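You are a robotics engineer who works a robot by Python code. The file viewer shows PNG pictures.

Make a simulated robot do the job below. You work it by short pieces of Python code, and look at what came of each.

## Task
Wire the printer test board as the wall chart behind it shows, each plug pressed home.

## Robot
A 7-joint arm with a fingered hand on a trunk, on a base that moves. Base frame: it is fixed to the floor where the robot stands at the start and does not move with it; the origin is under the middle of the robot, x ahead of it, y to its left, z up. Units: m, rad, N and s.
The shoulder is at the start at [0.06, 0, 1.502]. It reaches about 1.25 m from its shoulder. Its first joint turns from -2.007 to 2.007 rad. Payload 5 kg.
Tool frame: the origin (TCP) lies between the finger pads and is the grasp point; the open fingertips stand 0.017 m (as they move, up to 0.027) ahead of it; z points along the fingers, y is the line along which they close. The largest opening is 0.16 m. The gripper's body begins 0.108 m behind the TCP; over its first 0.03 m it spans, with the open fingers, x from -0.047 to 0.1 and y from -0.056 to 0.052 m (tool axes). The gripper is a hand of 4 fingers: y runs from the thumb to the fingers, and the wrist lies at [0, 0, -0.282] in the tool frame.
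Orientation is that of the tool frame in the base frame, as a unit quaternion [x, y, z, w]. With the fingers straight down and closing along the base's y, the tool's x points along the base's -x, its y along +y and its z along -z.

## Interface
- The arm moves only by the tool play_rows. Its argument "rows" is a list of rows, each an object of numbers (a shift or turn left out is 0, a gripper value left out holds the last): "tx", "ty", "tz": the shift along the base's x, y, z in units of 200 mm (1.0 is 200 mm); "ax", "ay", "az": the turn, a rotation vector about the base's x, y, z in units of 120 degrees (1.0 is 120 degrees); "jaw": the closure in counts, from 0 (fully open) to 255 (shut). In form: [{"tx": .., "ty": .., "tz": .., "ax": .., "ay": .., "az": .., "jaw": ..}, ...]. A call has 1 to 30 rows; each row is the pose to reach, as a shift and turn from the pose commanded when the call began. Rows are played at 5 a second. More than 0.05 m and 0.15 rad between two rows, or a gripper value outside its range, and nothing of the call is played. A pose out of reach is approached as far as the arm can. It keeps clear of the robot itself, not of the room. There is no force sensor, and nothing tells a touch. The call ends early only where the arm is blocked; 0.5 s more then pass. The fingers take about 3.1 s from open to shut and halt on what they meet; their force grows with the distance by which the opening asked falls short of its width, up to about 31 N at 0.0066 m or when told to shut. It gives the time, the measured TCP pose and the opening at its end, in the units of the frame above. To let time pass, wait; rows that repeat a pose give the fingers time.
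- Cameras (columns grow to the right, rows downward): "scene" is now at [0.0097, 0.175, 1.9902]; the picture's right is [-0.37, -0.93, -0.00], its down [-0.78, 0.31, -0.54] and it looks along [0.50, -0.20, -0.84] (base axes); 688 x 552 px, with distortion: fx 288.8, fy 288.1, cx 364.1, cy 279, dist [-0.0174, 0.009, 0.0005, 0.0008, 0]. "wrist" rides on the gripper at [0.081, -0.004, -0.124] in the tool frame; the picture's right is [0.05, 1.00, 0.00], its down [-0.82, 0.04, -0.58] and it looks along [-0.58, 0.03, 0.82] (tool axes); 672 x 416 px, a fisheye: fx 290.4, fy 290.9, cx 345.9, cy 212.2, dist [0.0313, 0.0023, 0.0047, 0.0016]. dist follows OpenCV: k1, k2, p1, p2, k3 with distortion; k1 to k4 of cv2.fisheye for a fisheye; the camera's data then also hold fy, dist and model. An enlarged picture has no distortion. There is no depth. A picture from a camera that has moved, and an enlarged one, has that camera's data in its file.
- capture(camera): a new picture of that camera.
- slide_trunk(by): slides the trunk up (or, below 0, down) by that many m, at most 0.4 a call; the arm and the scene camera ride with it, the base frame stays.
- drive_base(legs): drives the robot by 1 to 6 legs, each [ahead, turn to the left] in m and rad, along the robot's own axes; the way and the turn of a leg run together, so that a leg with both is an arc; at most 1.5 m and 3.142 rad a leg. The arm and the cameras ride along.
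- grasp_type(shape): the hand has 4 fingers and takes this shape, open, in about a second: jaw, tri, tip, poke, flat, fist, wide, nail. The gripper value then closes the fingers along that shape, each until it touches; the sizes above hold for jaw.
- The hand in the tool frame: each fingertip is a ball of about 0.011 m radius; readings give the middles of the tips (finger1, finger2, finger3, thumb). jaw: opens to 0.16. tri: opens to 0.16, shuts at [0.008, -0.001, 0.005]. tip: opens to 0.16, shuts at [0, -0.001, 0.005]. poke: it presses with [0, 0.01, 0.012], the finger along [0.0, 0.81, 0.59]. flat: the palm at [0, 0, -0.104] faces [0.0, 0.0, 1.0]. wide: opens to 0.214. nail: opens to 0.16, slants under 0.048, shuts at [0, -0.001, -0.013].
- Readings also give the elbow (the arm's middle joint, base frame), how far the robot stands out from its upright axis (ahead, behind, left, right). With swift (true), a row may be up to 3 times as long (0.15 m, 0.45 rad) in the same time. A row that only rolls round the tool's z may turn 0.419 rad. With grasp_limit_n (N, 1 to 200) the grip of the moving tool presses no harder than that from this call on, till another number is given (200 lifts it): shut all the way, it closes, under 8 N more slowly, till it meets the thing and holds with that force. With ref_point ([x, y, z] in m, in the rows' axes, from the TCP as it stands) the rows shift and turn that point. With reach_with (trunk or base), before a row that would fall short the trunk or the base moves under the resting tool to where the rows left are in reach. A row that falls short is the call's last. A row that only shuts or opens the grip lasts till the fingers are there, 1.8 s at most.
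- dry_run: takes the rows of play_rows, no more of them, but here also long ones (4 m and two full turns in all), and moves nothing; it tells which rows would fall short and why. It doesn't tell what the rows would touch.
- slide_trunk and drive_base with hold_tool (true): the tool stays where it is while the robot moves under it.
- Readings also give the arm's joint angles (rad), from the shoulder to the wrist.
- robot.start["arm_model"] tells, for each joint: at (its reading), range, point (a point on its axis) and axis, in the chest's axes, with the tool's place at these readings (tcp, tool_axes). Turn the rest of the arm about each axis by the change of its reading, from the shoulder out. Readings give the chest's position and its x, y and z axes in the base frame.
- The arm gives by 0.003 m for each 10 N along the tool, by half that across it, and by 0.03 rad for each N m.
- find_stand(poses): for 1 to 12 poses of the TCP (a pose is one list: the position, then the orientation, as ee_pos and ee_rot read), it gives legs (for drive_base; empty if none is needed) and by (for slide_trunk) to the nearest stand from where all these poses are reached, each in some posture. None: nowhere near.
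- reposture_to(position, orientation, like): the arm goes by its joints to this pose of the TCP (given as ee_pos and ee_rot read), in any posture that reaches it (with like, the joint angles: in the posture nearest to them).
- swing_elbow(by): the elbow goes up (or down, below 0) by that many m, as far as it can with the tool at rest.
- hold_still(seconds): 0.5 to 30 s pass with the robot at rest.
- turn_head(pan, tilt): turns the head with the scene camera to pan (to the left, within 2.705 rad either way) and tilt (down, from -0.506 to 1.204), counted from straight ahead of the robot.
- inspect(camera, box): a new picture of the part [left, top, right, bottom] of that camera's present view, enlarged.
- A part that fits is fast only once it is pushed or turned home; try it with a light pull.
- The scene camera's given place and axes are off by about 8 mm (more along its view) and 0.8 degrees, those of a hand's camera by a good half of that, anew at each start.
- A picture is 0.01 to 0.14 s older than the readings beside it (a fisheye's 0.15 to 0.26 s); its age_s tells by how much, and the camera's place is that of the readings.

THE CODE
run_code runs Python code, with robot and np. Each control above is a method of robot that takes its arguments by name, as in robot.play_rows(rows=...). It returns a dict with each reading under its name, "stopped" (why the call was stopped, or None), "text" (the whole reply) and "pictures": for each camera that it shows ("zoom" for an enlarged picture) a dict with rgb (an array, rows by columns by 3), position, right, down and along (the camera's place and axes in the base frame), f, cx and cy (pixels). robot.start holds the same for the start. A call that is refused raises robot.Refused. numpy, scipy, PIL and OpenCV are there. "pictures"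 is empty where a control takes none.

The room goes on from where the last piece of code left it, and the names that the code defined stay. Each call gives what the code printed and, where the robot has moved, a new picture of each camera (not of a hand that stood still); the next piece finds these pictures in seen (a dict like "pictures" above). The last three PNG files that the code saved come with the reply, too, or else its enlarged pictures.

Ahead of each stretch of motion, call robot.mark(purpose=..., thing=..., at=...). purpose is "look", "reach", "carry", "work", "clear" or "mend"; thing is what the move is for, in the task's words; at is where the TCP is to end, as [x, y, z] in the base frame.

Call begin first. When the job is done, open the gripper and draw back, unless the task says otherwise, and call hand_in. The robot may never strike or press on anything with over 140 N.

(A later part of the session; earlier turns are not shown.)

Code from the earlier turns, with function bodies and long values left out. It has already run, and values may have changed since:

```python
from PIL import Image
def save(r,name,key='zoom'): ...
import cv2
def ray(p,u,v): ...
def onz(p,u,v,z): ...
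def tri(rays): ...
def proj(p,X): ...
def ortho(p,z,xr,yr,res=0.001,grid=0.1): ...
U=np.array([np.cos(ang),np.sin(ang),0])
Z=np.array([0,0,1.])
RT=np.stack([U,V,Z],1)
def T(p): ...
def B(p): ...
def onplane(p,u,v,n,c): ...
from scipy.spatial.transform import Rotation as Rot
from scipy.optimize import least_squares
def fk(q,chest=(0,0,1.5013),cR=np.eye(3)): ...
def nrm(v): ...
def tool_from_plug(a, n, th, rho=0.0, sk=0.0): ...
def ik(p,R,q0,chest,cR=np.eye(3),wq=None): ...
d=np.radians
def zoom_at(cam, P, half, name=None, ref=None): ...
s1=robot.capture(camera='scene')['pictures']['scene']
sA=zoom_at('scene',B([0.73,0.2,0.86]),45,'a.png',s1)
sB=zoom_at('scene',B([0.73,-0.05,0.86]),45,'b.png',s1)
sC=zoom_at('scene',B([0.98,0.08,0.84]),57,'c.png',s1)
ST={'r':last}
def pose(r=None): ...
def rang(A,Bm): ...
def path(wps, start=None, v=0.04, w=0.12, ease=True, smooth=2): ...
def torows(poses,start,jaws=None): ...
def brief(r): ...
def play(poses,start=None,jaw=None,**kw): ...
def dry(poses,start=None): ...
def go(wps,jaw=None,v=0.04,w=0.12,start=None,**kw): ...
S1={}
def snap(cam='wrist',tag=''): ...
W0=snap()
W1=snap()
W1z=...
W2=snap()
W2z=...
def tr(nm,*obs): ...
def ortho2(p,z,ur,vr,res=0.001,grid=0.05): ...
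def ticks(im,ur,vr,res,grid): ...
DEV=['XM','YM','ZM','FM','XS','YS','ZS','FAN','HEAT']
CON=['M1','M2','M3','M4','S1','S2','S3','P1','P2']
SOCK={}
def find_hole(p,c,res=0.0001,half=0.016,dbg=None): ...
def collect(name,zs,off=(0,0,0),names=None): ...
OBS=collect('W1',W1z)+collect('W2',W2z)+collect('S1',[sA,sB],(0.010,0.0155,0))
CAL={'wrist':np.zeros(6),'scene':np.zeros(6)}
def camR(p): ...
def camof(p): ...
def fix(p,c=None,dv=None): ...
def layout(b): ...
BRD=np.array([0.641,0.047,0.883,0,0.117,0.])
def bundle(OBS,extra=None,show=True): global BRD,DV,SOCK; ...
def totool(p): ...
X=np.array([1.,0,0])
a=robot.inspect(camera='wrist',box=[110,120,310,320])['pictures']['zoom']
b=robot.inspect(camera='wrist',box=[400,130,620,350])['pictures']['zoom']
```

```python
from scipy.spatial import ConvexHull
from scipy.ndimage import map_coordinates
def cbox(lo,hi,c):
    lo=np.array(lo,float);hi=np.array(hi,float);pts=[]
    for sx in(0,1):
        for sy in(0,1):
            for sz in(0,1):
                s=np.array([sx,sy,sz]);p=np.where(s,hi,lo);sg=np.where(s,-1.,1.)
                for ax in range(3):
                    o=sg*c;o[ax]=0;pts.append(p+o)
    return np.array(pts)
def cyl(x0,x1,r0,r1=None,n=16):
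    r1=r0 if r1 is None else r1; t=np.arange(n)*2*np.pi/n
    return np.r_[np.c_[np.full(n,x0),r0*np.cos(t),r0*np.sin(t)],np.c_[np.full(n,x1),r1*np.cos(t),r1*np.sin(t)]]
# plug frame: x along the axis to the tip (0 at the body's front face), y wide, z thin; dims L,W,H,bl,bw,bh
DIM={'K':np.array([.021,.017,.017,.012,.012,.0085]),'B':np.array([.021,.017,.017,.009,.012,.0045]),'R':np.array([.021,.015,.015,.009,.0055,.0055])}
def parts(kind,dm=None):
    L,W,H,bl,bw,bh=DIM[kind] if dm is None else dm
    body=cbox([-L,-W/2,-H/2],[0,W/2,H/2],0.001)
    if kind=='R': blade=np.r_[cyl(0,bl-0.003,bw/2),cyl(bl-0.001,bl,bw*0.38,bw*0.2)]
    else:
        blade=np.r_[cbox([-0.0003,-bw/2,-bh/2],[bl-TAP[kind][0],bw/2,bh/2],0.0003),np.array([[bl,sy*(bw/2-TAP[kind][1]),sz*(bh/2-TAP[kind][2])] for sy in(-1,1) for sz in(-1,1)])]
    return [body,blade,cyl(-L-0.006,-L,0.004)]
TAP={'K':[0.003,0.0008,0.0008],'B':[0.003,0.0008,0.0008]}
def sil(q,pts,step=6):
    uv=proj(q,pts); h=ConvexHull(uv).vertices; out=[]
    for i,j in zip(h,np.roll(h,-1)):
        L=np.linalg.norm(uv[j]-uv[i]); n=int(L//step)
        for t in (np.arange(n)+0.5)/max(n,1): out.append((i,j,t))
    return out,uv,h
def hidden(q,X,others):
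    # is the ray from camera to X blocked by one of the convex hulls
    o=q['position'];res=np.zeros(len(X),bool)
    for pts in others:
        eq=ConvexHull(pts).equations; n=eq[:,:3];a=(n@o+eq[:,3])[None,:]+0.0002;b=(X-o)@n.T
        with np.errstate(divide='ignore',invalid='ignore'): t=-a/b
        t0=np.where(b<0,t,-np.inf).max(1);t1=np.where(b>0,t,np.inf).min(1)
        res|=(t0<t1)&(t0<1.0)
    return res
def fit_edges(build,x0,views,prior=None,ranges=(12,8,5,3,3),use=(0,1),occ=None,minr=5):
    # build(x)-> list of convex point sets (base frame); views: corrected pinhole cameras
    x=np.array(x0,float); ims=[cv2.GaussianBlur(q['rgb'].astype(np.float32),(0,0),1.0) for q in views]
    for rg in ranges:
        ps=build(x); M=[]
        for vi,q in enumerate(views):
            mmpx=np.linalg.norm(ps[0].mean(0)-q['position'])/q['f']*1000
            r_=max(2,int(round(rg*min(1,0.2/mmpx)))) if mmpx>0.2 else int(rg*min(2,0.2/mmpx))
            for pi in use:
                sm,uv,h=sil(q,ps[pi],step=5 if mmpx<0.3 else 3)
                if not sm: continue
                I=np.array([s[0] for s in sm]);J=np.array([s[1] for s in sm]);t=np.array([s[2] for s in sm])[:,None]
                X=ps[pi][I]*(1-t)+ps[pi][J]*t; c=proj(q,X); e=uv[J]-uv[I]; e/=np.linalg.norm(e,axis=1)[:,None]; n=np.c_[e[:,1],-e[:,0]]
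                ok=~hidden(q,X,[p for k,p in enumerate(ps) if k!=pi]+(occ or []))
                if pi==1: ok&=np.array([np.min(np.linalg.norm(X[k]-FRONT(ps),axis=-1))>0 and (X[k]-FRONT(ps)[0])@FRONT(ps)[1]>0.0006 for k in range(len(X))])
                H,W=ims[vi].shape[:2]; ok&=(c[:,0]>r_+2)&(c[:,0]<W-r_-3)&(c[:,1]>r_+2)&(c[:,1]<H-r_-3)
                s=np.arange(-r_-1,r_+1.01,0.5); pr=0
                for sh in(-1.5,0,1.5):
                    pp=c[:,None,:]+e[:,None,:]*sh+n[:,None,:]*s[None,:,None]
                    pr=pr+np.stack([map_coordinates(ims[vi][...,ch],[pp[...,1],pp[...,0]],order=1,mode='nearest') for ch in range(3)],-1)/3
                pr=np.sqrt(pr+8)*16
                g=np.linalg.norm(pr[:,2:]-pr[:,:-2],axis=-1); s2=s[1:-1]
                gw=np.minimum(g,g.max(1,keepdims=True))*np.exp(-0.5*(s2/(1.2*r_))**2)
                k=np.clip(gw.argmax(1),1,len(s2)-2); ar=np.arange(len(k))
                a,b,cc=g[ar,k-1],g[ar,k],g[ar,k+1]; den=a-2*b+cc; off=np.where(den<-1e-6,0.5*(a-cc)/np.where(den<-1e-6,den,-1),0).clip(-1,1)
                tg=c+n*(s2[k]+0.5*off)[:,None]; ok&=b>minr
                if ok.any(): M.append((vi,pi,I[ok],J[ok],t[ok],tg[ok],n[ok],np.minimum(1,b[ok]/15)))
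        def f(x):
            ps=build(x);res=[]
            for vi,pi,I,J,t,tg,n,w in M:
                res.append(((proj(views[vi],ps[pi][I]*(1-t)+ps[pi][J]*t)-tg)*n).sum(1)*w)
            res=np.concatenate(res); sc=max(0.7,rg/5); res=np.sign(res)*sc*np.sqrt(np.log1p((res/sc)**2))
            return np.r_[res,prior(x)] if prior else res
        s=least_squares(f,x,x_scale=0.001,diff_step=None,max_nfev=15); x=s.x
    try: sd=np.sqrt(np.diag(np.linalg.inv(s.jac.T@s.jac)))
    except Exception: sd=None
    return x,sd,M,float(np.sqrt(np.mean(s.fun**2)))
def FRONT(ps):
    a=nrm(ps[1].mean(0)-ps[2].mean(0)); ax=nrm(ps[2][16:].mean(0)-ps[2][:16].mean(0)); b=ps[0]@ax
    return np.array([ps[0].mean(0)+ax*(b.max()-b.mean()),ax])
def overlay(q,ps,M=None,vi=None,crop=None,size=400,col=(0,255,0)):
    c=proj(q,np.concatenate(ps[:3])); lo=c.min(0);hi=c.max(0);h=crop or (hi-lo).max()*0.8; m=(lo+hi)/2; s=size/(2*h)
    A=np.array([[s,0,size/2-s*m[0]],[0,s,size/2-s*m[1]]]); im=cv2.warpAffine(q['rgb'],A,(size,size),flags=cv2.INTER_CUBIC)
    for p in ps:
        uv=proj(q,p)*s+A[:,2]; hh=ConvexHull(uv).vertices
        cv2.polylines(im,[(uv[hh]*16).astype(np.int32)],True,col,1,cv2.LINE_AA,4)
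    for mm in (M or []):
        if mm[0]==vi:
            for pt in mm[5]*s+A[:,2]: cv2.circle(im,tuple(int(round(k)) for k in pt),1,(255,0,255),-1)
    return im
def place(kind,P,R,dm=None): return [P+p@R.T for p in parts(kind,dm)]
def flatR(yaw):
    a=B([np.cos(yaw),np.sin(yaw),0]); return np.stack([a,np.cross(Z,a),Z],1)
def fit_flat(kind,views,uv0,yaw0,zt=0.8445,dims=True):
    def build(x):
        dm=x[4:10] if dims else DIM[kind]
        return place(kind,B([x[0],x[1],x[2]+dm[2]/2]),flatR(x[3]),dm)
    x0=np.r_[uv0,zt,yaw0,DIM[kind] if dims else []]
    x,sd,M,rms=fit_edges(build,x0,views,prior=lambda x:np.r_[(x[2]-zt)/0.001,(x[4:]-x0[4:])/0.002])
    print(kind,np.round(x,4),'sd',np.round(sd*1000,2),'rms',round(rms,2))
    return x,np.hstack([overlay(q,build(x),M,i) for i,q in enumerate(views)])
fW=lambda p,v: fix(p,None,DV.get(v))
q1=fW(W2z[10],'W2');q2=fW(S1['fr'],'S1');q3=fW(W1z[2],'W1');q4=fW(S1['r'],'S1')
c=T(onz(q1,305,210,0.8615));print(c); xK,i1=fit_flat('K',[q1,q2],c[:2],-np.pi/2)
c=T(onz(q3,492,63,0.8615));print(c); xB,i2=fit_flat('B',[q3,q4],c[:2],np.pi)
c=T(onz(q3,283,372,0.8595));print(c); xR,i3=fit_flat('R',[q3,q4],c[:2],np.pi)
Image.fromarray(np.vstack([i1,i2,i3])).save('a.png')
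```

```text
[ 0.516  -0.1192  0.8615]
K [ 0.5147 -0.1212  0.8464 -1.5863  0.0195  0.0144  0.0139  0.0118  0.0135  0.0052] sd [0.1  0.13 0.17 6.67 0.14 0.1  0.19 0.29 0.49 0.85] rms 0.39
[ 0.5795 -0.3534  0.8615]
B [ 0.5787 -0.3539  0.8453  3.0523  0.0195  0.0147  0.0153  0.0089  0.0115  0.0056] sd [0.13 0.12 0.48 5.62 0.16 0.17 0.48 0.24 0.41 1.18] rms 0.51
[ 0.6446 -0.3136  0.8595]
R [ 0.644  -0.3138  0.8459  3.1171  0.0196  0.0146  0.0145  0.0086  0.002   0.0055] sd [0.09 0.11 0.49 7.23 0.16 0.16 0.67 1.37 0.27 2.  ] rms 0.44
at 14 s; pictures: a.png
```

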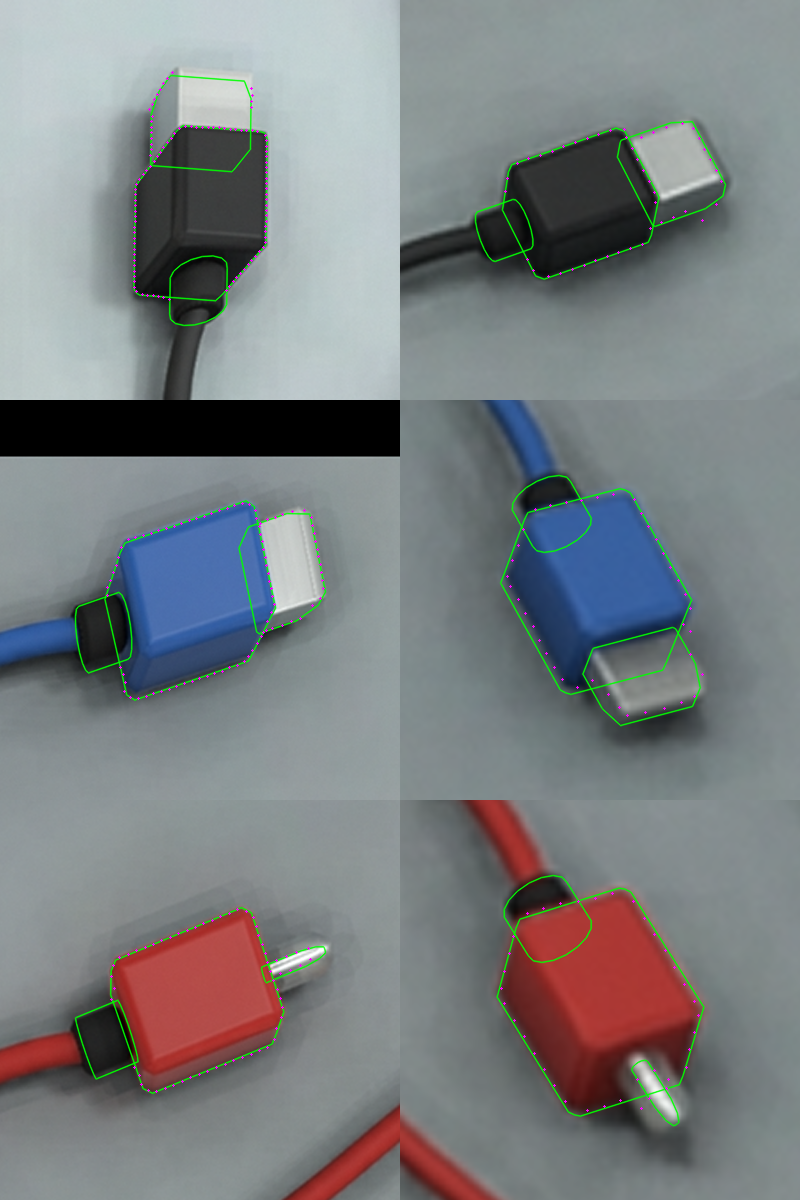

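```python
qA=fW(sA,'S1');qB=fW(sB,'S1');qC=fW(sC,'S1');qs=fW(s1,'S1')
for k in SOCK: print(k,SOCK[k])
print('motor base front corners',[T(onz(qA,*uv,0.862)) for uv in [(85,225),(168,203),(203,190),(281,170),(421,123),(498,101)]])
b=T(onz(qA,203,190,0.862))
print('motor top front',[T(onplane(qA,*uv,U,b[0])) for uv in [(180,153),(270,127),(67,186),(157,161)]])
zt=T(onplane(qA,180,153,U,b[0]))[2]
print('motor top back',[T(onz(qA,*uv,zt)) for uv in [(165,84),(247,62),(50,118),(134,95)]])
print('shaft top',T(onplane(qA,207,83,U,b[0]+0.021)))
print('board',[T(onz(qA,12,133,0.862)),T(onz(qB,520,0,0.862)),T(onz(qB,687,420,0.862)),T(onz(qB,300,530,0.862))])
print('pcb',[T(onz(qA,*uv,0.867)) for uv in [(286,371),(331,522)]],[T(onz(qB,*uv,0.867)) for uv in [(499,299),(566,432)]])
print('table',[T(onz(qs,*uv,0.846)) for uv in [(237,229),(266,364),(412,184),(484,286)]])
acc=None;ur=(0.40,1.06);vr=(-0.48,0.39)
im,_=ortho2(qs,0.853,ur,vr,0.0008)
for k,p in S1.items():
    i2,m=ortho2(fW(p,'S1'),0.853,ur,vr,0.0008); im[m]=i2[m]
Image.fromarray(ticks(im,ur,vr,0.0008,0.05)).save('a.png')
```

```text
XM [0.7621 0.2706 0.8829]
YM [0.7615 0.2146 0.8829]
ZM [0.7609 0.1586 0.8829]
FM [0.7604 0.1026 0.8829]
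XS [0.7598 0.0466 0.8829]
YS [ 0.7592 -0.0094  0.8829]
ZS [ 0.7586 -0.0654  0.8829]
FAN [ 0.758  -0.1214  0.8829]
HEAT [ 0.7574 -0.1774  0.8829]
M1 [0.6443 0.1918 0.8829]
M2 [0.6439 0.1558 0.8829]
M3 [0.6436 0.1198 0.8829]
M4 [0.6432 0.0838 0.8829]
S1 [0.6428 0.0478 0.8829]
S2 [0.6424 0.0118 0.8829]
S3 [ 0.6421 -0.0242  0.8829]
P1 [ 0.6417 -0.0602  0.8829]
P2 [ 0.6413 -0.0962  0.8829]
motor base front corners [array([0.7999, 0.2914, 0.862 ]), array([0.7976, 0.2511, 0.862 ]), array([0.7988, 0.2335, 0.862 ]), array([0.7961, 0.1949, 0.862 ]), array([0.7979, 0.1226, 0.862 ]), array([0.7966, 0.0827, 0.862 ])]
motor top front [array([0.7988, 0.2364, 0.8942]), array([0.7988, 0.1927, 0.8929]), array([0.7988, 0.2902, 0.8956]), array([0.7988, 0.2477, 0.8936])]
motor top back [array([0.8429, 0.2337, 0.8942]), array([0.8412, 0.1933, 0.8942]), array([0.8434, 0.2899, 0.8942]), array([0.8419, 0.2492, 0.8942])]
shaft top [0.8198 0.2136 0.9126]
board [array([0.8695, 0.3138, 0.862 ]), array([ 0.8599, -0.2234,  0.862 ]), array([ 0.5775, -0.1843,  0.862 ]), array([0.591 , 0.0104, 0.862 ])]
pcb [array([0.6786, 0.2213, 0.867 ]), array([0.5945, 0.2224, 0.867 ])] [array([ 0.6747, -0.1282,  0.867 ]), array([ 0.5906, -0.1257,  0.867 ])]
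table [array([1.0488, 0.3447, 0.846 ]), array([0.4485, 0.3526, 0.846 ]), array([ 1.0233, -0.4557,  0.846 ]), array([ 0.4288, -0.4395,  0.846 ])]
at 14 s; pictures: a.png
```

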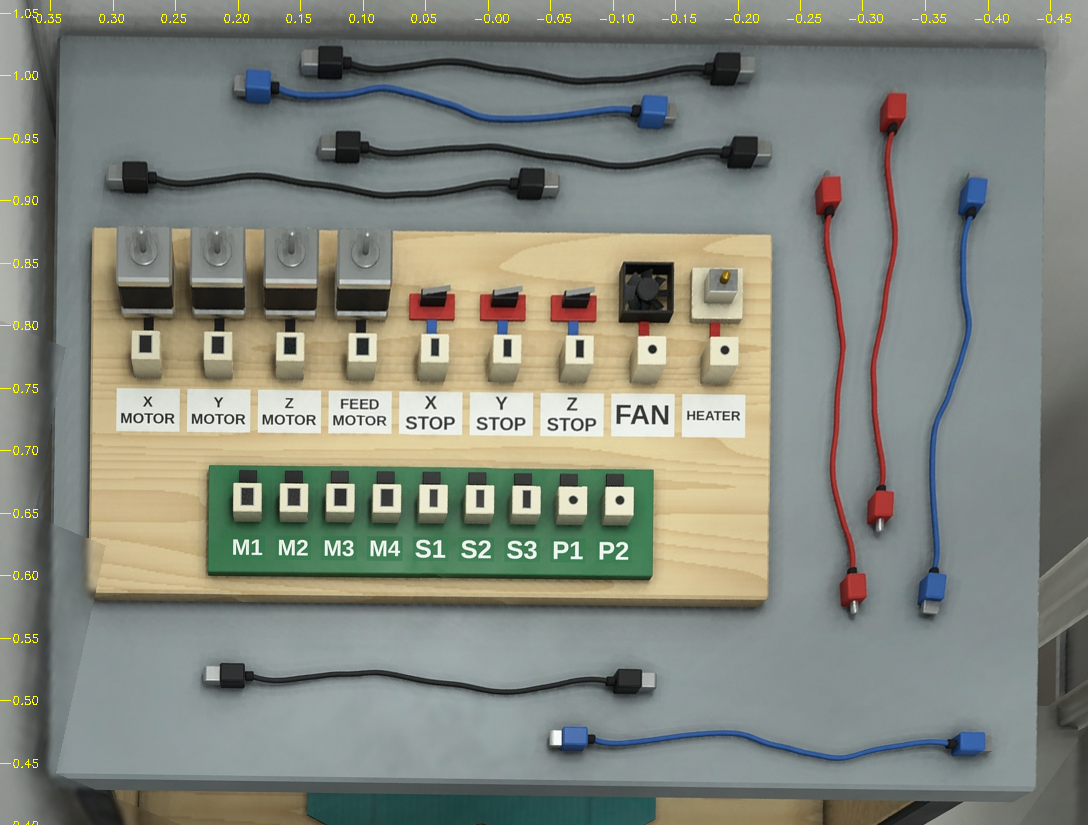

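```python
ZT=0.8458
def two_link(b,t,l1,l2,sgn):
    b=np.array(b);t=np.array(t);dd=np.linalg.norm(t-b);dd=min(dd,l1+l2-1e-6);e=nrm(t-b);a=(l1*l1-l2*l2+dd*dd)/(2*dd);h=np.sqrt(max(l1*l1-a*a,0))
    return b+a*e+sgn*h*np.array([e[1],-e[0]])
def hand_spheres(g):
    S=[]
    def chain(nm,x,base,pip,tip):
        base,pip,tip=map(np.array,(base,pip,tip)); dip=tip+nrm(pip-tip)*0.022
        S.append((nm+'tip',[x,*tip],0.011))
        for t in (0.5,): S.append((nm+'d',[x,*(tip*(1-t)+dip*t)],0.011))
        for sx in(-0.005,0.005): S.append((nm+'dip',[x+sx,*dip],0.0125))
        for t in (0.33,0.66): S.append((nm+'m',[x,*(dip*(1-t)+pip*t)],0.013))
        for sx in(-0.004,0.004): S.append((nm+'pip',[x+sx,*pip],0.016))
        for t in (0.25,0.5,0.75,1): S.append((nm+'p',[x,*(pip*(1-t)+base*t)],0.015))
    tt=(-g/2-0.0135,0.004); chain('th',0,(-0.04,-0.12),two_link((-0.04,-0.12),tt,0.075,0.062,-1),tt)
    ft=(g/2+0.0108,0.006); chain('f2',0,(0.035,-0.12),two_link((0.035,-0.12),ft,0.072,0.065,1),ft)
    for nm,x in(('f1',0.03),('f3',-0.03)): chain(nm,x,(0.035,-0.12),(0.073,-0.061),(0.1245,-0.0145))
    for x in(-0.027,0,0.027):
        for y in(-0.036,0,0.032):
            for z in(-0.125,-0.15): S.append(('body',[x,y,z],0.021))
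    S.append(('cam',[0.086,-0.004,-0.131],0.021))
    for z in(-0.18,-0.21,-0.24): S.append(('wrist',[0,0,z],0.043))
    S.append(('wj',[0,0,-0.282],0.062))
    return [s[0] for s in S],np.array([s[1] for s in S],float),np.array([s[2] for s in S])
INS=[]
def boxes():
    Bx={'table':([0.432,-0.445,0.7],[1.03,0.35,ZT]),'board':([0.58,-0.224,0.8],[0.867,0.317,0.862]),'pcb':([0.592,-0.128,0.8],[0.678,0.222,0.867]),
        'backwall':([1.026,-2,0],[2,2,3]),'leftwall':([-1,0.352,0],[2,1,3])}
    for k,c in SOCK.items():
        Bx[k]=([c[0]-.011,c[1]-.011,.8],[c[0]+.011,c[1]+.011,c[2]])
        if k in INS:
            Bx['plug'+k]=([c[0]-.0073,c[1]-.0073,.8],[c[0]+.0073,c[1]+.0073,c[2]+.02]); Bx['boot'+k]=([c[0]-.004,c[1]-.004,.8],[c[0]+.004,c[1]+.004,c[2]+.028])
    for k in DEV[:4]:
        c=SOCK[k];Bx['mot'+k]=([c[0]+.036,c[1]-.021,.8],[c[0]+.079,c[1]+.021,.8945]);Bx['shaft'+k]=([c[0]+.054,c[1]-.003,.8],[c[0]+.061,c[1]+.003,.914])
    for k in DEV[4:7]:
        c=SOCK[k];Bx['sw'+k]=([c[0]+.04,c[1]-.018,.8],[c[0]+.06,c[1]+.018,.865]);Bx['lever'+k]=([c[0]+.046,c[1]-.013,.8],[c[0]+.056,c[1]+.011,.878])
    c=SOCK['FAN'];Bx['fan']=([c[0]+.035,c[1]-.021,.8],[c[0]+.077,c[1]+.021,.874])
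    c=SOCK['HEAT'];Bx['heat']=([c[0]+.035,c[1]-.021,.8],[c[0]+.077,c[1]+.021,.868]);Bx['heat2']=([c[0]+.045,c[1]-.011,.8],[c[0]+.067,c[1]+.011,.888])
    return Bx
def clear(p,R,g=0.0145,n=6,show=True,skip=()):
    nm,c,rad=hand_spheres(g); X=T(p+c@R.T); out=[]
    for k,(lo,hi) in boxes().items():
        lo=np.array(lo);hi=np.array(hi);q=np.maximum(lo-X,X-hi); dd=np.linalg.norm(np.maximum(q,0),axis=1)+np.minimum(q.max(1),0)-rad
        for grp in set(x[:2] if x[0] in 'ft' else x for x in nm):
            idx=[i for i,x in enumerate(nm) if x.startswith(grp)]; i=idx[int(np.argmin(dd[idx]))]
            if (nm[i],k) not in skip: out.append((round(dd[i]*1000,1),nm[i],k))
    out.sort()
    if show: print('  ',[(float(a),b,c_) for a,b,c_ in out[:n]])
    return out
PINCH=np.array([0,-0.0013,0.005])
def grasp_pose(front,yaw,th,rho=0,sk=0,back=0.012,h=0.0113):
    # front: (u,v) of the body's front face; returns TCP pose, and plug pose
    Rp=flatR(yaw);a=Rp[:,0];Pp=B([front[0],front[1],ZT+0.00725])
    R=tool_from_plug(a,Z,th,rho,sk); c=B([front[0],front[1],ZT+h+0.018*abs(np.tan(rho))])-a*back
    return c-R@PINCH,R,Pp,Rp
def sockR(nside):
    # plug frame when home: x down, z (the face that lay up) toward nside
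    yb=BRD[3];ub=B([np.cos(yb),np.sin(yb),0]);vb=np.cross(Z,ub); n={'R':-vb,'L':vb,'F':-ub,'B':ub}[nside]
    return np.stack([-Z,np.cross(n,-Z),n],1)
def tool_for(Pp,Rp,rel):
    # rel: plug pose in the tool frame
    R=Rp@rel[1].T; return Pp-R@rel[0],R
for th,rho,sk in((38,0,3),(45,3,5)):
    p,R,Pp,Rp=grasp_pose(xK[:2],xK[3],d(th),d(rho),d(sk)); print('grasp',th);clear(p,R,0.03)
    rel=(R.T@(Pp-p),R.T@Rp)
    for k in('XM','YM','M1','FM'):
        print(k);clear(*tool_for(B(SOCK[k]),sockR('R'),rel),0.022)
```

```text
grasp 38
   [(-0.3, 'f2tip', 'table'), (0.9, 'thtip', 'table'), (5.8, 'f3m', 'table'), (8.0, 'thpip', 'pcb'), (8.8, 'thpip', 'board'), (36.5, 'thpip', 'P1')]
XM
   [(-1.9, 'thdip', 'motXM'), (5.0, 'thpip', 'shaftYM'), (5.7, 'thdip', 'motYM'), (5.8, 'thtip', 'XM'), (6.4, 'f2tip', 'XM'), (7.6, 'thdip', 'shaftXM')]
YM
   [(-1.9, 'thdip', 'motYM'), (5.0, 'thpip', 'shaftZM'), (5.1, 'f1tip', 'M1'), (5.7, 'thdip', 'motZM'), (5.8, 'thtip', 'YM'), (6.4, 'f2tip', 'YM')]
M1
   [(5.8, 'thtip', 'M1'), (6.4, 'f2tip', 'M1'), (15.4, 'thtip', 'M2'), (16.5, 'thtip', 'pcb'), (16.7, 'f2tip', 'M2'), (17.3, 'f2tip', 'pcb')]
FM
   [(-1.9, 'thdip', 'motFM'), (5.4, 'f1tip', 'S1'), (5.8, 'thtip', 'FM'), (6.4, 'f2tip', 'FM'), (6.7, 'f1tip', 'M4'), (7.6, 'thdip', 'shaftFM')]
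grasp 45
   [(0.5, 'thtip', 'table'), (2.0, 'f2tip', 'table'), (9.0, 'thm', 'board'), (9.1, 'thpip', 'pcb'), (14.6, 'f3dip', 'table'), (34.3, 'thpip', 'P1')]
XM
   [(-5.2, 'thdip', 'motXM'), (-1.5, 'thpip', 'shaftYM'), (3.6, 'thdip', 'motYM'), (5.2, 'thtip', 'XM'), (7.0, 'f2tip', 'XM'), (7.4, 'thdip', 'shaftXM')]
YM
   [(-5.2, 'thdip', 'motYM'), (-1.5, 'thpip', 'shaftZM'), (3.6, 'thdip', 'motZM'), (4.6, 'f1tip', 'M2'), (5.2, 'thtip', 'YM'), (7.0, 'f2tip', 'YM')]
M1
   [(5.2, 'thtip', 'M1'), (7.0, 'f2tip', 'M1'), (15.1, 'thtip', 'M2'), (15.6, 'f2tip', 'M2'), (15.6, 'thtip', 'pcb'), (18.2, 'f2tip', 'pcb')]
FM
   [(-5.2, 'thdip', 'motFM'), (4.4, 'f1tip', 'S1'), (5.2, 'thtip', 'FM'), (7.0, 'f2tip', 'FM'), (7.4, 'thdip', 'shaftFM'), (10.8, 'f1tip', 'M4')]
at 14 s; pictures: none, as the robot has not moved
```

```python
def jaw_of(g): return float(np.clip(255*(1-g/0.161),0,255))
gp,gR,Pp,Rp=grasp_pose(xK[:2],xK[3],d(36),d(0.5),d(1),back=0.0135)
clear(gp,gR,0.03)
robot.mark(purpose='reach',thing='plug of the front black lead',at=list(gp))
pre=(gp+Z*0.025,gR)
r=go([(B([0.54,-0.08,0.94]),gR),pre],jaw=jaw_of(0.03))
print(r['fingertips'])
W3=snap(); W3z=[zoom_at('wrist',Pp,56,'a.png',W3),zoom_at('wrist',B(SOCK['P1']),56,None,W3),zoom_at('wrist',B(SOCK['FAN']),56,None,W3)]
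s3=snap('scene'); s3z=zoom_at('scene',Pp+B([0,0.04,0.03]),57,'b.png',s3)
```

```text
[(0.1, 'f2tip', 'table'), (0.8, 'thtip', 'table'), (6.4, 'f3m', 'table'), (7.0, 'thpip', 'board'), (7.1, 'thpip', 'pcb'), (34.9, 'body', 'board')]
t 16.1 stop None uvz [ 0.5159 -0.1019  0.885 ] gap 0.0286 q [0.033, 0.993, 0.354, 2.367, -1.459, 1.21, -1.321] elbow [0.59 0.   1.49] chest z 1.2524
 err mm [ 2.1  1.7 -0.2] rot [-0.0044  0.0025 -0.002 ]
[[0.0301, 0.1248, -0.0154], [-0.0009, 0.0248, 0.006], [-0.0293, 0.1246, -0.0141], [0.0, -0.0275, 0.0043]]
at 16 s; pictures: scene, wrist, a.png, b.png
```

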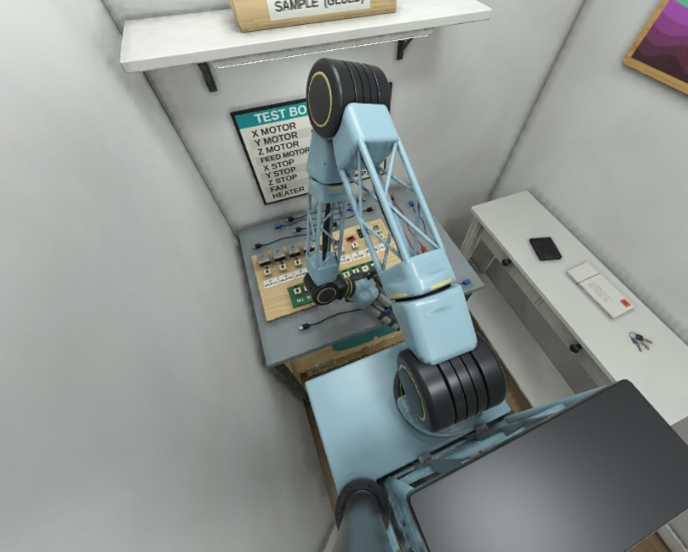

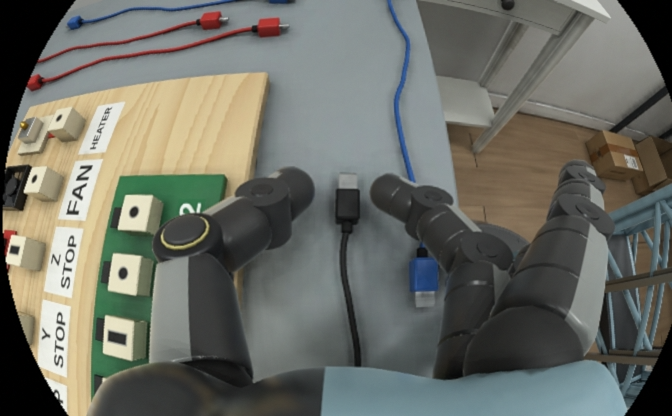

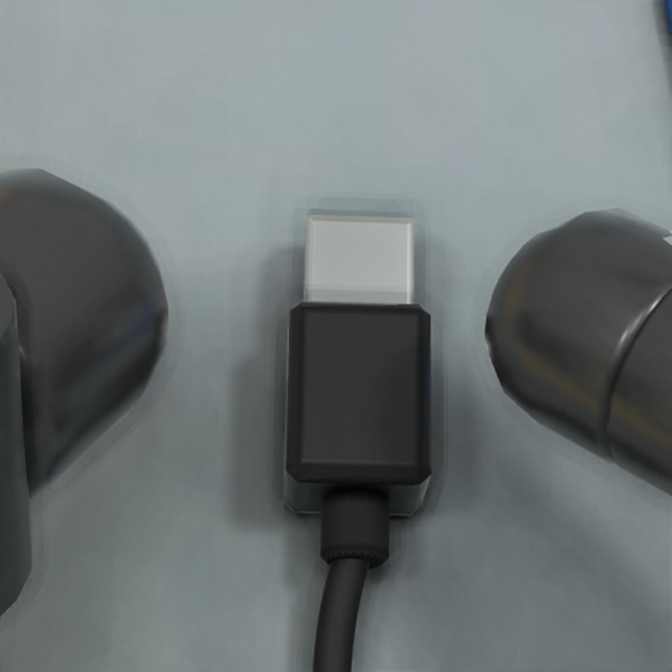

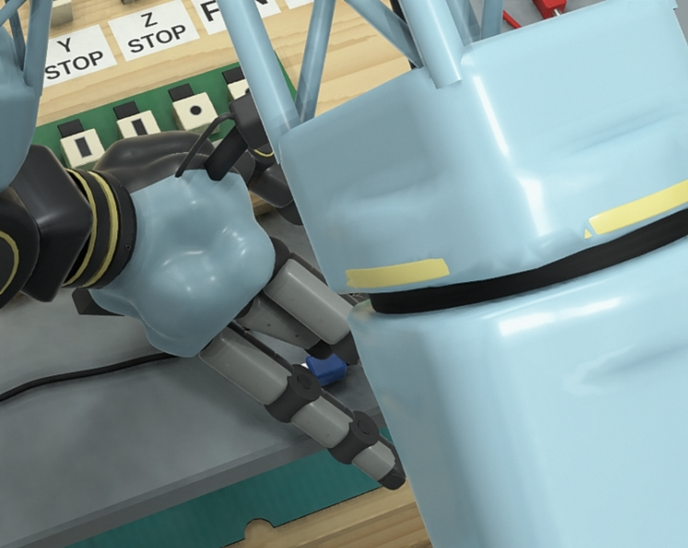

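```python
W3z.append(zoom_at('wrist',B(SOCK['S3']),56,None,W3))
p0,R0=pose()
ft=np.array(ST['r']['fingertips'])
W3t=zoom_at('wrist',p0+R0@PINCH,80,None,W3)
def collect(name,zs,names=None,show=True):
    got={}
    for p in zs:
        q=fix(p)
        for k in (names or SOCK):
            if k in INS: continue
            if np.dot(B(SOCK[k])-q['position'],q['along'])<0.03: continue
            o=find_hole(q,SOCK[k])
            if o is not None and (k not in got or p['f']>got[k][0]['f']): got[k]=(p,o)
    if show:
        for k,(p,o) in got.items(): print(name,k,np.round((o[1]-SOCK[k])*1000,2),np.round(o[2]*1000,1))
    return [(name,k,p,o[0]) for k,(p,o) in got.items()]
OBS+=collect('W3',W3z)
def fit_tip(p,P,R,c_tool,r,angs):
    q=fix(p); im=cv2.GaussianBlur(q['rgb'].astype(np.float32).mean(2),(0,0),1.0); C=P+R@c_tool
    dv=nrm(C-q['position']); e1=nrm(q['right']-dv*(dv@q['right'])); e2=np.cross(dv,e1); pts=[]
    for a in angs:
        rr=np.arange(r-0.004,r+0.004,0.00004); X=C+rr[:,None]*(np.cos(a)*e1-np.sin(a)*e2); uv=proj(q,X)
        v=map_coordinates(im,[uv[:,1],uv[:,0]],order=1); k=np.argmax(v[4:]-v[:-4])+2; pts.append([rr[k]*np.cos(a),rr[k]*np.sin(a)])
    pts=np.array(pts); s=least_squares(lambda x:np.linalg.norm(pts-x[:2],axis=1)-x[2],[0,0,r],loss='soft_l1',f_scale=0.0002,x_scale=0.001)
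    print('tip offset right,up,r mm',s.x*1000,'rms',np.std(s.fun)*1000)
    return proj(q,C+s.x[0]*e1-s.x[1]*e2)
uT=fit_tip(W3t,p0,R0,ft[3],0.0115,d(np.arange(-35,110,4)));uF=fit_tip(W3t,p0,R0,ft[1],0.011,d(np.arange(70,215,4)))
bundle(OBS)
uT=fit_tip(W3t,p0,R0,ft[3],0.0115,d(np.arange(-35,110,4)));uF=fit_tip(W3t,p0,R0,ft[1],0.011,d(np.arange(70,215,4)))
DIM['K']=np.array([.0195,.0144,.0144,.012,.0115,.0078]);TAP['K']=[0.002,0.0004,0.0004]
x,i1=fit_flat('K',[fW(W3z[0],'W3'),fW(W2z[10],'W2'),fW(S1['fr'],'S1')],xK[:2],xK[3],zt=ZT)
Image.fromarray(i1).save('a.png');Image.fromarray(W3t['rgb']).save('b.png')
```

```text
W3 S3 [2.61 0.29 0.  ] [ 7.2 15. ]
W3 P1 [ 2.71 -0.39  0.  ] [7.9 8.2]
W3 P2 [ 2.75 -1.07  0.  ] [8.  8.2]
W3 ZS [ 5.72 -0.53  0.  ] [ 6.7 14.6]
W3 FAN [ 5.82 -1.74  0.  ] [7.3 7.4]
W3 HEAT [ 5.98 -3.    0.  ] [7.3 7.5]
tip offset right,up,r mm [-2.0761  4.2711 11.1958] rms 0.7080112582305842
tip offset right,up,r mm [-1.6589  3.7799 10.4548] rms 2.1253974963386315
rms 0.4149081166009698
wrist [-2.1429  3.3229 -0.8269  0.6558  0.5433 -6.3648] sd [1.9 1.1 1.7 0.9 1.  2.3]
scene [ 2.9363  1.128  -1.3884 -1.1762 10.3656  8.3601]
board [ 0.6425  0.0504  0.8829 -0.0067  0.117  -0.    ] sd [1.86 1.11 1.75 2.23 0.06 0.06]
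S1 [ 0.02  0.01 -0.01 -0.02  0.15  0.12]
W1 [-0.2  -0.14  0.45  0.76 -1.15 -0.36]
W2 [ 0.35  0.18 -1.08 -0.   -0.2   0.58]
W3 [-0.21  0.05  0.61 -0.73  1.38 -0.48]
tip offset right,up,r mm [-3.5845  1.4065 12.7996] rms 0.14481981130232652
tip offset right,up,r mm [-3.0761  2.8285 10.5525] rms 0.2409650167457826
K [ 0.5149 -0.1196  0.8466 -1.5784  0.0199  0.0147  0.0134  0.0106  0.0116  0.0083] sd [0.02 0.05 0.11 1.62 0.08 0.03 0.15 0.12 0.06 0.4 ] rms 0.44
at 16 s; pictures: a.png, b.png
```

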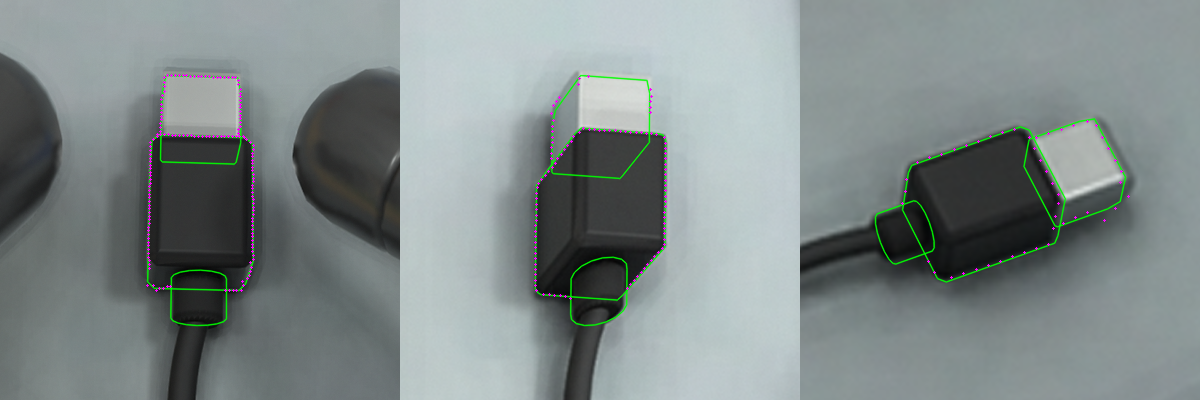

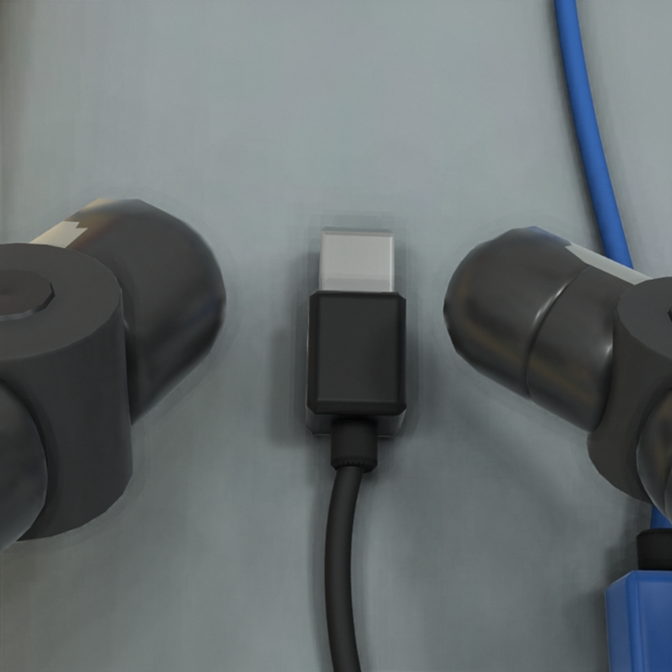

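```python
TIPOBS=[(W3t,p0+R0@ft[3],uT),(W3t,p0+R0@ft[1],uF)]
def extra(x):
    out=[]
    for p,X,uv in TIPOBS: out+=list((proj(fix(p,x[:6]),X)-uv)/p['f']*0.152/0.0009)
    return out
bundle(OBS,extra)
for p,X,uv in TIPOBS: print((proj(fix(p),X)-uv)/p['f']*152)
fW=lambda p,v: fix(p,None,DV.get(v))
x,i1=fit_flat('K',[fW(W3z[0],'W3'),fW(W2z[10],'W2'),fW(S1['fr'],'S1')],x[:2]+[0.002,0],x[3],zt=ZT)
Image.fromarray(i1).save('a.png')
q=fW(W3z[0],'W3')
print(T(onz(q,291,304,ZT+0.0144)),T(onz(q,430,307,ZT+0.0144)),T(onz(q,287,478,ZT+0.0144)),T(onz(q,431,481,ZT+0.0144)))
print('blade',T(onz(q,308,211,ZT+0.0111)),T(onz(q,414,213,ZT+0.0111)))
print(T(p0+R0@ft[3]),T(p0+R0@ft[1]))
```

```text
rms 0.469671385568212
wrist [ 0.9275  4.983  -1.7157  0.8501  0.3931 -7.3829] sd [0.6 0.6 1.3 0.9 0.9 2.1]
scene [ 2.8629  3.5202 -3.8451 -1.1312  9.7617  7.4172]
board [ 0.6395  0.0523  0.8837 -0.0056  0.117  -0.    ] sd [0.71 0.62 1.34 2.06 0.06 0.06]
S1 [ 0.02  0.02 -0.03 -0.02  0.14  0.11]
W1 [-0.06 -0.55  0.65  1.36 -0.91 -0.43]
W2 [ 0.27  0.51 -1.1  -0.26 -0.27  0.46]
W3 [-0.41 -0.12  0.33 -0.79  1.   -0.4 ]
[ 0.8067 -0.1946]
[-0.0691  1.2219]
K [ 0.5164 -0.1179  0.8467 -1.5858  0.0171  0.0125  0.0141  0.0108  0.0129  0.008 ] sd [ 0.19  0.13  0.71 11.82  0.28  0.41  0.75  0.36  0.85  1.32] rms 0.57
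[ 0.5196 -0.1174  0.8602] [ 0.5048 -0.1175  0.8602] [ 0.5197 -0.0981  0.8602] [ 0.505  -0.0981  0.8602]
blade [ 0.5178 -0.13    0.8569] [ 0.5061 -0.1301  0.8569]
[ 0.5433 -0.1064  0.8822] [ 0.4909 -0.1054  0.881 ]
at 16 s; pictures: a.png
```

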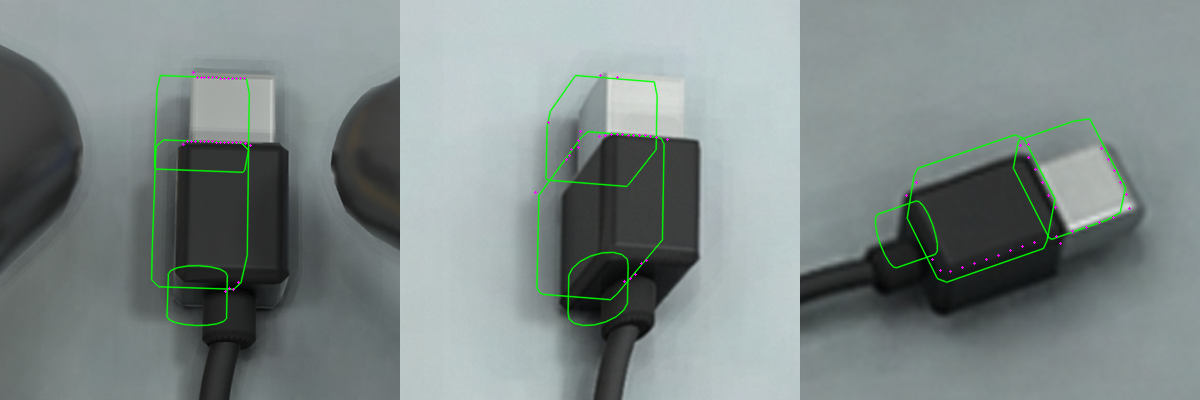

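```python
ZT=0.8467
DIM['K']=np.array([.0198,.0146,.0146,.012,.0117,.0078]);TAP['K']=[0.001,0.0003,0.0003]
x,i1=fit_flat('K',[fW(W3z[0],'W3'),fW(W2z[10],'W2'),fW(S1['fr'],'S1')],(0.5122,-0.1175),-1.578,zt=ZT)
Image.fromarray(i1).save('a.png')
xK=x
_hs=hand_spheres
def hand_spheres(g):
    nm,c,r=_hs(g); r=r.copy()
    for i,k in enumerate(nm):
        if k in('thtip','thd'): r[i]=0.0129
        elif k.endswith('tip') or k in('f1d','f2d','f3d'): r[i]=0.0107
    return nm,c,r
_bx=boxes
def boxes():
    Bx=_bx(); o=np.array([-0.003,0.002,0.0008])
    for k in('table','board','pcb','backwall','leftwall'):
        lo,hi=Bx[k]; Bx[k]=(np.array(lo)+o,np.array(hi)+o)
    Bx['table'][1][2]=ZT
    return Bx
def grasp_pose(front,yaw,th,rho=0,sk=0,back=0.0135,dz=0.0,z0=None,g=0.0146):
    z0=ZT if z0 is None else z0
    Rp=flatR(yaw);a=Rp[:,0];Pp=B([front[0],front[1],z0+0.0073])
    R=tool_from_plug(a,Z,th,rho,sk)
    tt=R@np.array([0,-g/2-0.0139,0.0042]);ff=R@np.array([0,g/2+0.0097,0.006])
    mid=(tt+ff)/2+R[:,1]*0.0011
    p=B([front[0],front[1],0])-a*back-mid; p[2]=z0+max(0.0129-tt[2],0.0107-ff[2])+dz
    return p,R,Pp,Rp
gp,gR,Pp,Rp=grasp_pose(xK[:2],xK[3],d(36),d(-1.5),d(1),back=0.0135)
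clear(gp,gR,0.028);print(T(gp),T(pose()[0]))
```

```text
K [ 0.5122 -0.1178  0.8474 -1.5777  0.0199  0.0147  0.0134  0.0105  0.0116  0.0083] sd [0.02 0.05 0.11 1.57 0.08 0.03 0.15 0.11 0.06 0.39] rms 0.44
   [(-0.1, 'f2tip', 'table'), (0.3, 'thtip', 'table'), (4.2, 'f3m', 'table'), (9.7, 'thpip', 'board'), (10.0, 'thpip', 'pcb'), (37.5, 'body', 'board')]
[ 0.5113 -0.1001  0.8615] [ 0.5159 -0.1019  0.885 ]
at 16 s; pictures: a.png
```

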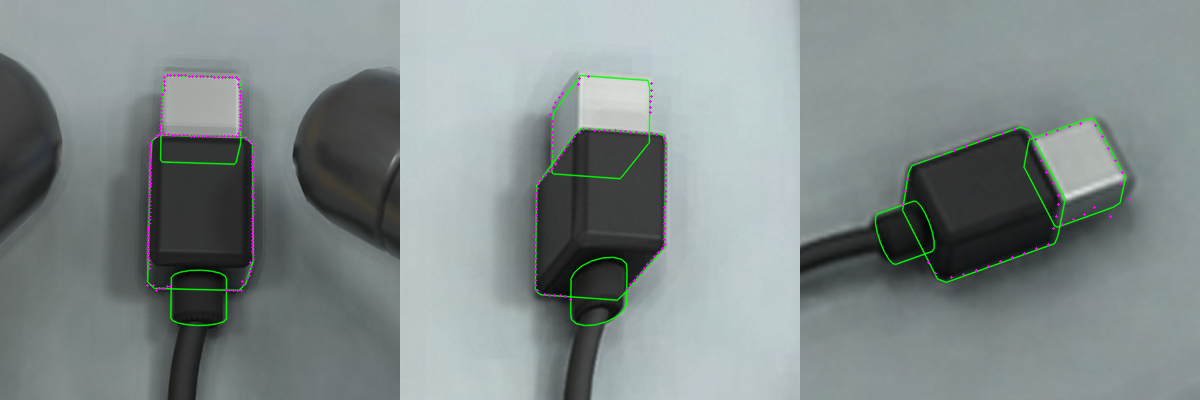

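```python
r=go([(gp-Z*0.001,gR)],v=0.012)
print(r['fingertips'])
W4=snap(); W4z=zoom_at('wrist',Pp,56,'a.png',W4)
p0,R0=pose();print(T(p0+np.array(r['fingertips'])@R0.T))
```

```text
t 17.5 stop None uvz [ 0.5087 -0.1016  0.8667] gap 0.0303 q [0.005, 1.044, 0.328, 2.372, -1.517, 1.208, -1.222] elbow [0.6  0.02 1.47] chest z 1.252
 err mm [-2.6 -1.5  6.2] rot [-0.0125 -0.0032  0.0047]
[[0.0301, 0.1248, -0.0154], [0.0, 0.0245, 0.0056], [-0.0293, 0.1246, -0.0141], [0.0, -0.0289, 0.0043]]
[[ 0.3829 -0.104   0.8965]
 [ 0.4843 -0.1057  0.8627]
 [ 0.3852 -0.0708  0.8473]
 [ 0.5376 -0.1057  0.8651]]
at 17 s; pictures: scene, wrist, a.png
```

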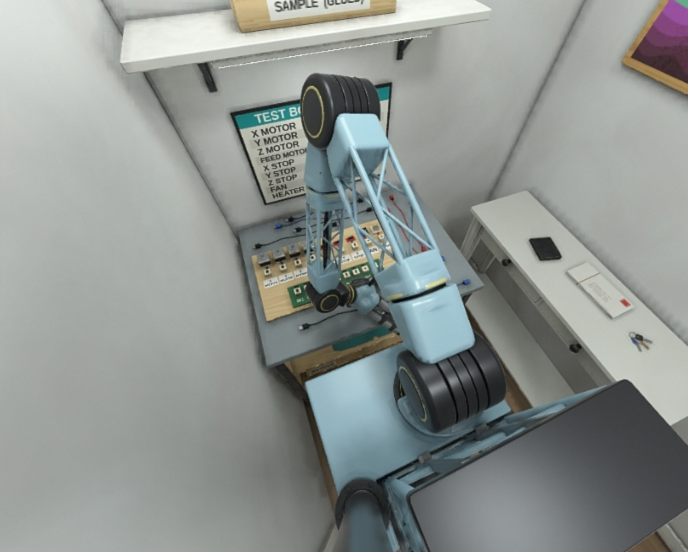

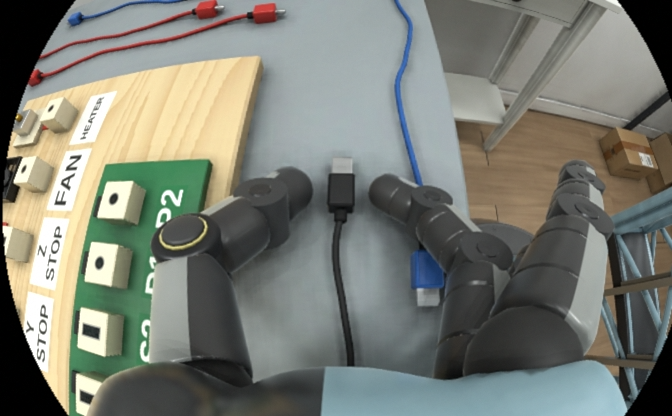

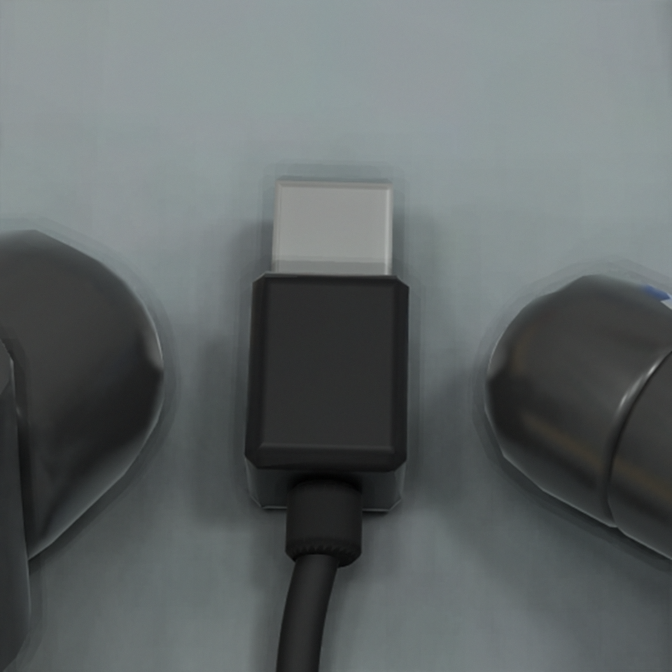

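```python
print(r['text'])
print(R0.T@(W4['position']-p0), R0.T@(W4z['position']-p0))
s4=snap('scene'); s4z=zoom_at('scene',B([0.47,-0.06,0.87]),45,'b.png',s4)
a=robot.inspect(camera='wrist',box=[370,170,520,320])['pictures']['zoom'];Image.fromarray(a['rgb']).save('a.png')
clear(p0,R0,0.03)
print(T(onz(fix(W4z),252,275,0.8608)),T(onz(fix(W4z),408,279,0.8608)),T(onz(fix(W4z),245,466,0.8608)),T(onz(fix(W4z),406,469,0.8608)))
```

```text
clock: 17.5
ee_pos: [0.48, -0.1968, 0.8667]
ee_rot: [-0.553, 0.695, -0.299, -0.349]
finger_gap: 0.0303
shape: tip
fingertips: [[0.0301, 0.1248, -0.0154], [0.0, 0.0245, 0.0056], [-0.0293, 0.1246, -0.0141], [0.0, -0.0289, 0.0043]]
joint angles: [0.005, 1.044, 0.328, 2.372, -1.517, 1.208, -1.222]
elbow: [0.5956, -0.0998, 1.4681]
joints allow a turn about the tool's z of: [4.189, -1.745]
trunk travel left (down, up): [-0.607, 0.383]
robot x, y, heading: [0.0905, -0.0179, -0.194]
stands out: [0.591, 0.31, 0.35, 0.35]
chest position: [0.0895, -0.0177, 1.252]
chest axes: [[0.9822, -0.1878, 0.0005], [0.1878, 0.9822, -0.0002], [-0.0004, 0.0003, 1.0]]
head pan, tilt: [-0.379, 1.004]
[ 0.0812 -0.0058 -0.1219] [ 0.0812 -0.0058 -0.1219]
   [(5.1, 'f2tip', 'table'), (5.6, 'thtip', 'table'), (9.2, 'f3m', 'table'), (15.0, 'thpip', 'board'), (15.3, 'thpip', 'pcb'), (42.1, 'thpip', 'P1')]
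[ 0.5191 -0.1165  0.8608] [ 0.5044 -0.1164  0.8608] [ 0.519  -0.0972  0.8608] [ 0.5044 -0.0972  0.8608]
at 17 s; pictures: b.png, a.png
```

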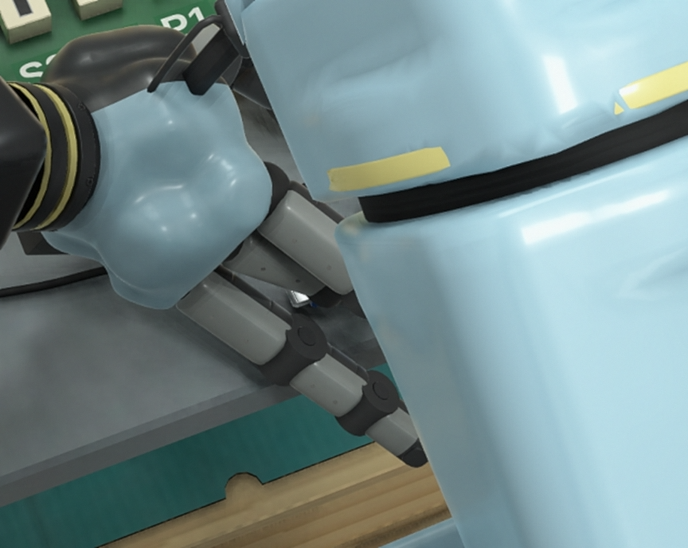

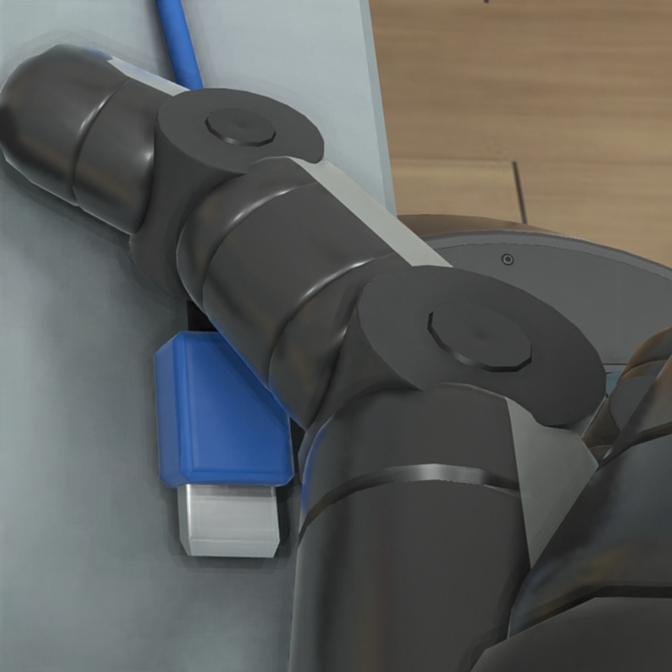

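```python
CAMT=np.array([0.0812,-0.0044,-0.124])
qa=fix(a);qs4=fix(s4z)
def toolpt(q,uv,x0,P,R):
    o,dd=ray(q,*uv);o=R.T@(o-P);dd=R.T@dd;return o+dd*(x0-o[0])/dd[0]
pc=W4['position']-R0@CAMT;print('tcp from cam',T(pc))
for nm,uv,x0 in[('f2dip',(241,125),0.0125),('f2pip',(479,333),0.014),('f2dip low edge',(130,250),-0.0115)]: print(nm,toolpt(qa,uv,x0,pc,R0))
for nm,uv,x0 in[('f3pip',(306,337),-0.016),('f3dip',(378,389),-0.0175),('f3tip',(412,450),-0.03),('f3base',(200,297),-0.03),('stub',(32,240),-0.05)]: print(nm,toolpt(qs4,uv,x0,pc,R0))
print('blue',[T(onz(qa,*uv,0.8608)) for uv in[(176,332),(194,484),(293,478)]])
q=fW(W2z[10],'W2');print('blue before',[T(onz(q,*uv,0.8608)) for uv in[(446,368),(444,441),(496,440)]])
print('edge',T(onz(qa,395,205,ZT)),T(onz(qa,362,0,ZT)),T(onz(q,544,300,ZT)))
qq=fix(W4)
for nm,uv,x0 in[('thdip',(262,190),0.0145),('thpip',(185,231),0.017),('f1pip',(583,209),0.044),('f1dip',(583,176),0.0425)]: print(nm,toolpt(qq,uv,x0,pc,R0))
```

```text
tcp from cam [ 0.5101 -0.1034  0.8655]
f2dip [ 0.0125  0.0396 -0.019 ]
f2pip [ 0.014   0.0519 -0.0559]
f2dip low edge [-0.0115  0.0315 -0.0134]
f3pip [-0.016   0.0803 -0.0701]
f3dip [-0.0175  0.1064 -0.0397]
f3tip [-0.03    0.1304 -0.0214]
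f3base [-0.03    0.0509 -0.1056]
stub [-0.05    0.009  -0.1649]
blue [array([ 0.4729, -0.0744,  0.8608]), array([ 0.4719, -0.0547,  0.8608]), array([ 0.459 , -0.0556,  0.8608])]
blue before [array([ 0.4732, -0.0736,  0.8608]), array([ 0.474 , -0.0527,  0.8608]), array([ 0.4595, -0.0539,  0.8608])]
edge [ 0.4339 -0.098   0.8467] [ 0.4347 -0.1338  0.8467] [ 0.434  -0.1056  0.8467]
thdip [ 0.0145 -0.0357 -0.0251]
thpip [ 0.017  -0.056  -0.0578]
f1pip [ 0.044   0.0678 -0.0725]
f1dip [ 0.0425  0.0932 -0.0449]
at 17 s; pictures: none, as the robot has not moved
```

```python
def nudge(dp=(0,0,0),dr=(0,0,0),n=2,jaw=None,ref=None,**kw):
    # shift in table axes, turn as a rotation vector in table axes, from the commanded pose
    dp=B(dp)/0.2;dr=B(dr)/np.radians(120);rows=[]
    for i in range(1,n+1):
        f=i/n;row=dict(tx=dp[0]*f,ty=dp[1]*f,tz=dp[2]*f,ax=dr[0]*f,ay=dr[1]*f,az=dr[2]*f)
        row={k:float(v) for k,v in row.items()}
        if jaw is not None: row['jaw']=float(jaw)
        rows.append(row)
    if ref is not None: kw['ref_point']=[float(x) for x in ref]
    r=robot.play_rows(rows=rows,**kw);ST['r']=r;brief(r);return r
def tcp_cam(W):
    P,R=pose(W['rd']); return W['position']-R@CAMT
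r=nudge((0.0005,0.002,-0.003))
W5=snap(); W5z=zoom_at('wrist',Pp,56,'a.png',W5)
print(T(tcp_cam(W5)),T(Rot.from_matrix(camR(W5)@camR(W4).T).as_rotvec()),r['fingertips'])
```

```text
t 18.4 stop None uvz [ 0.5091 -0.1016  0.8664] gap 0.032 q [0.0, 1.049, 0.328, 2.365, -1.508, 1.213, -1.225] elbow [0.6  0.02 1.47] chest z 1.2519
[ 0.5092 -0.1031  0.8649] [-0.0072  0.0023 -0.0036] [[0.0301, 0.1248, -0.0154], [0.0003, 0.0252, 0.0055], [-0.0293, 0.1246, -0.0141], [0.0003, -0.028, 0.0044]]
at 18 s; pictures: scene, wrist, a.png
```

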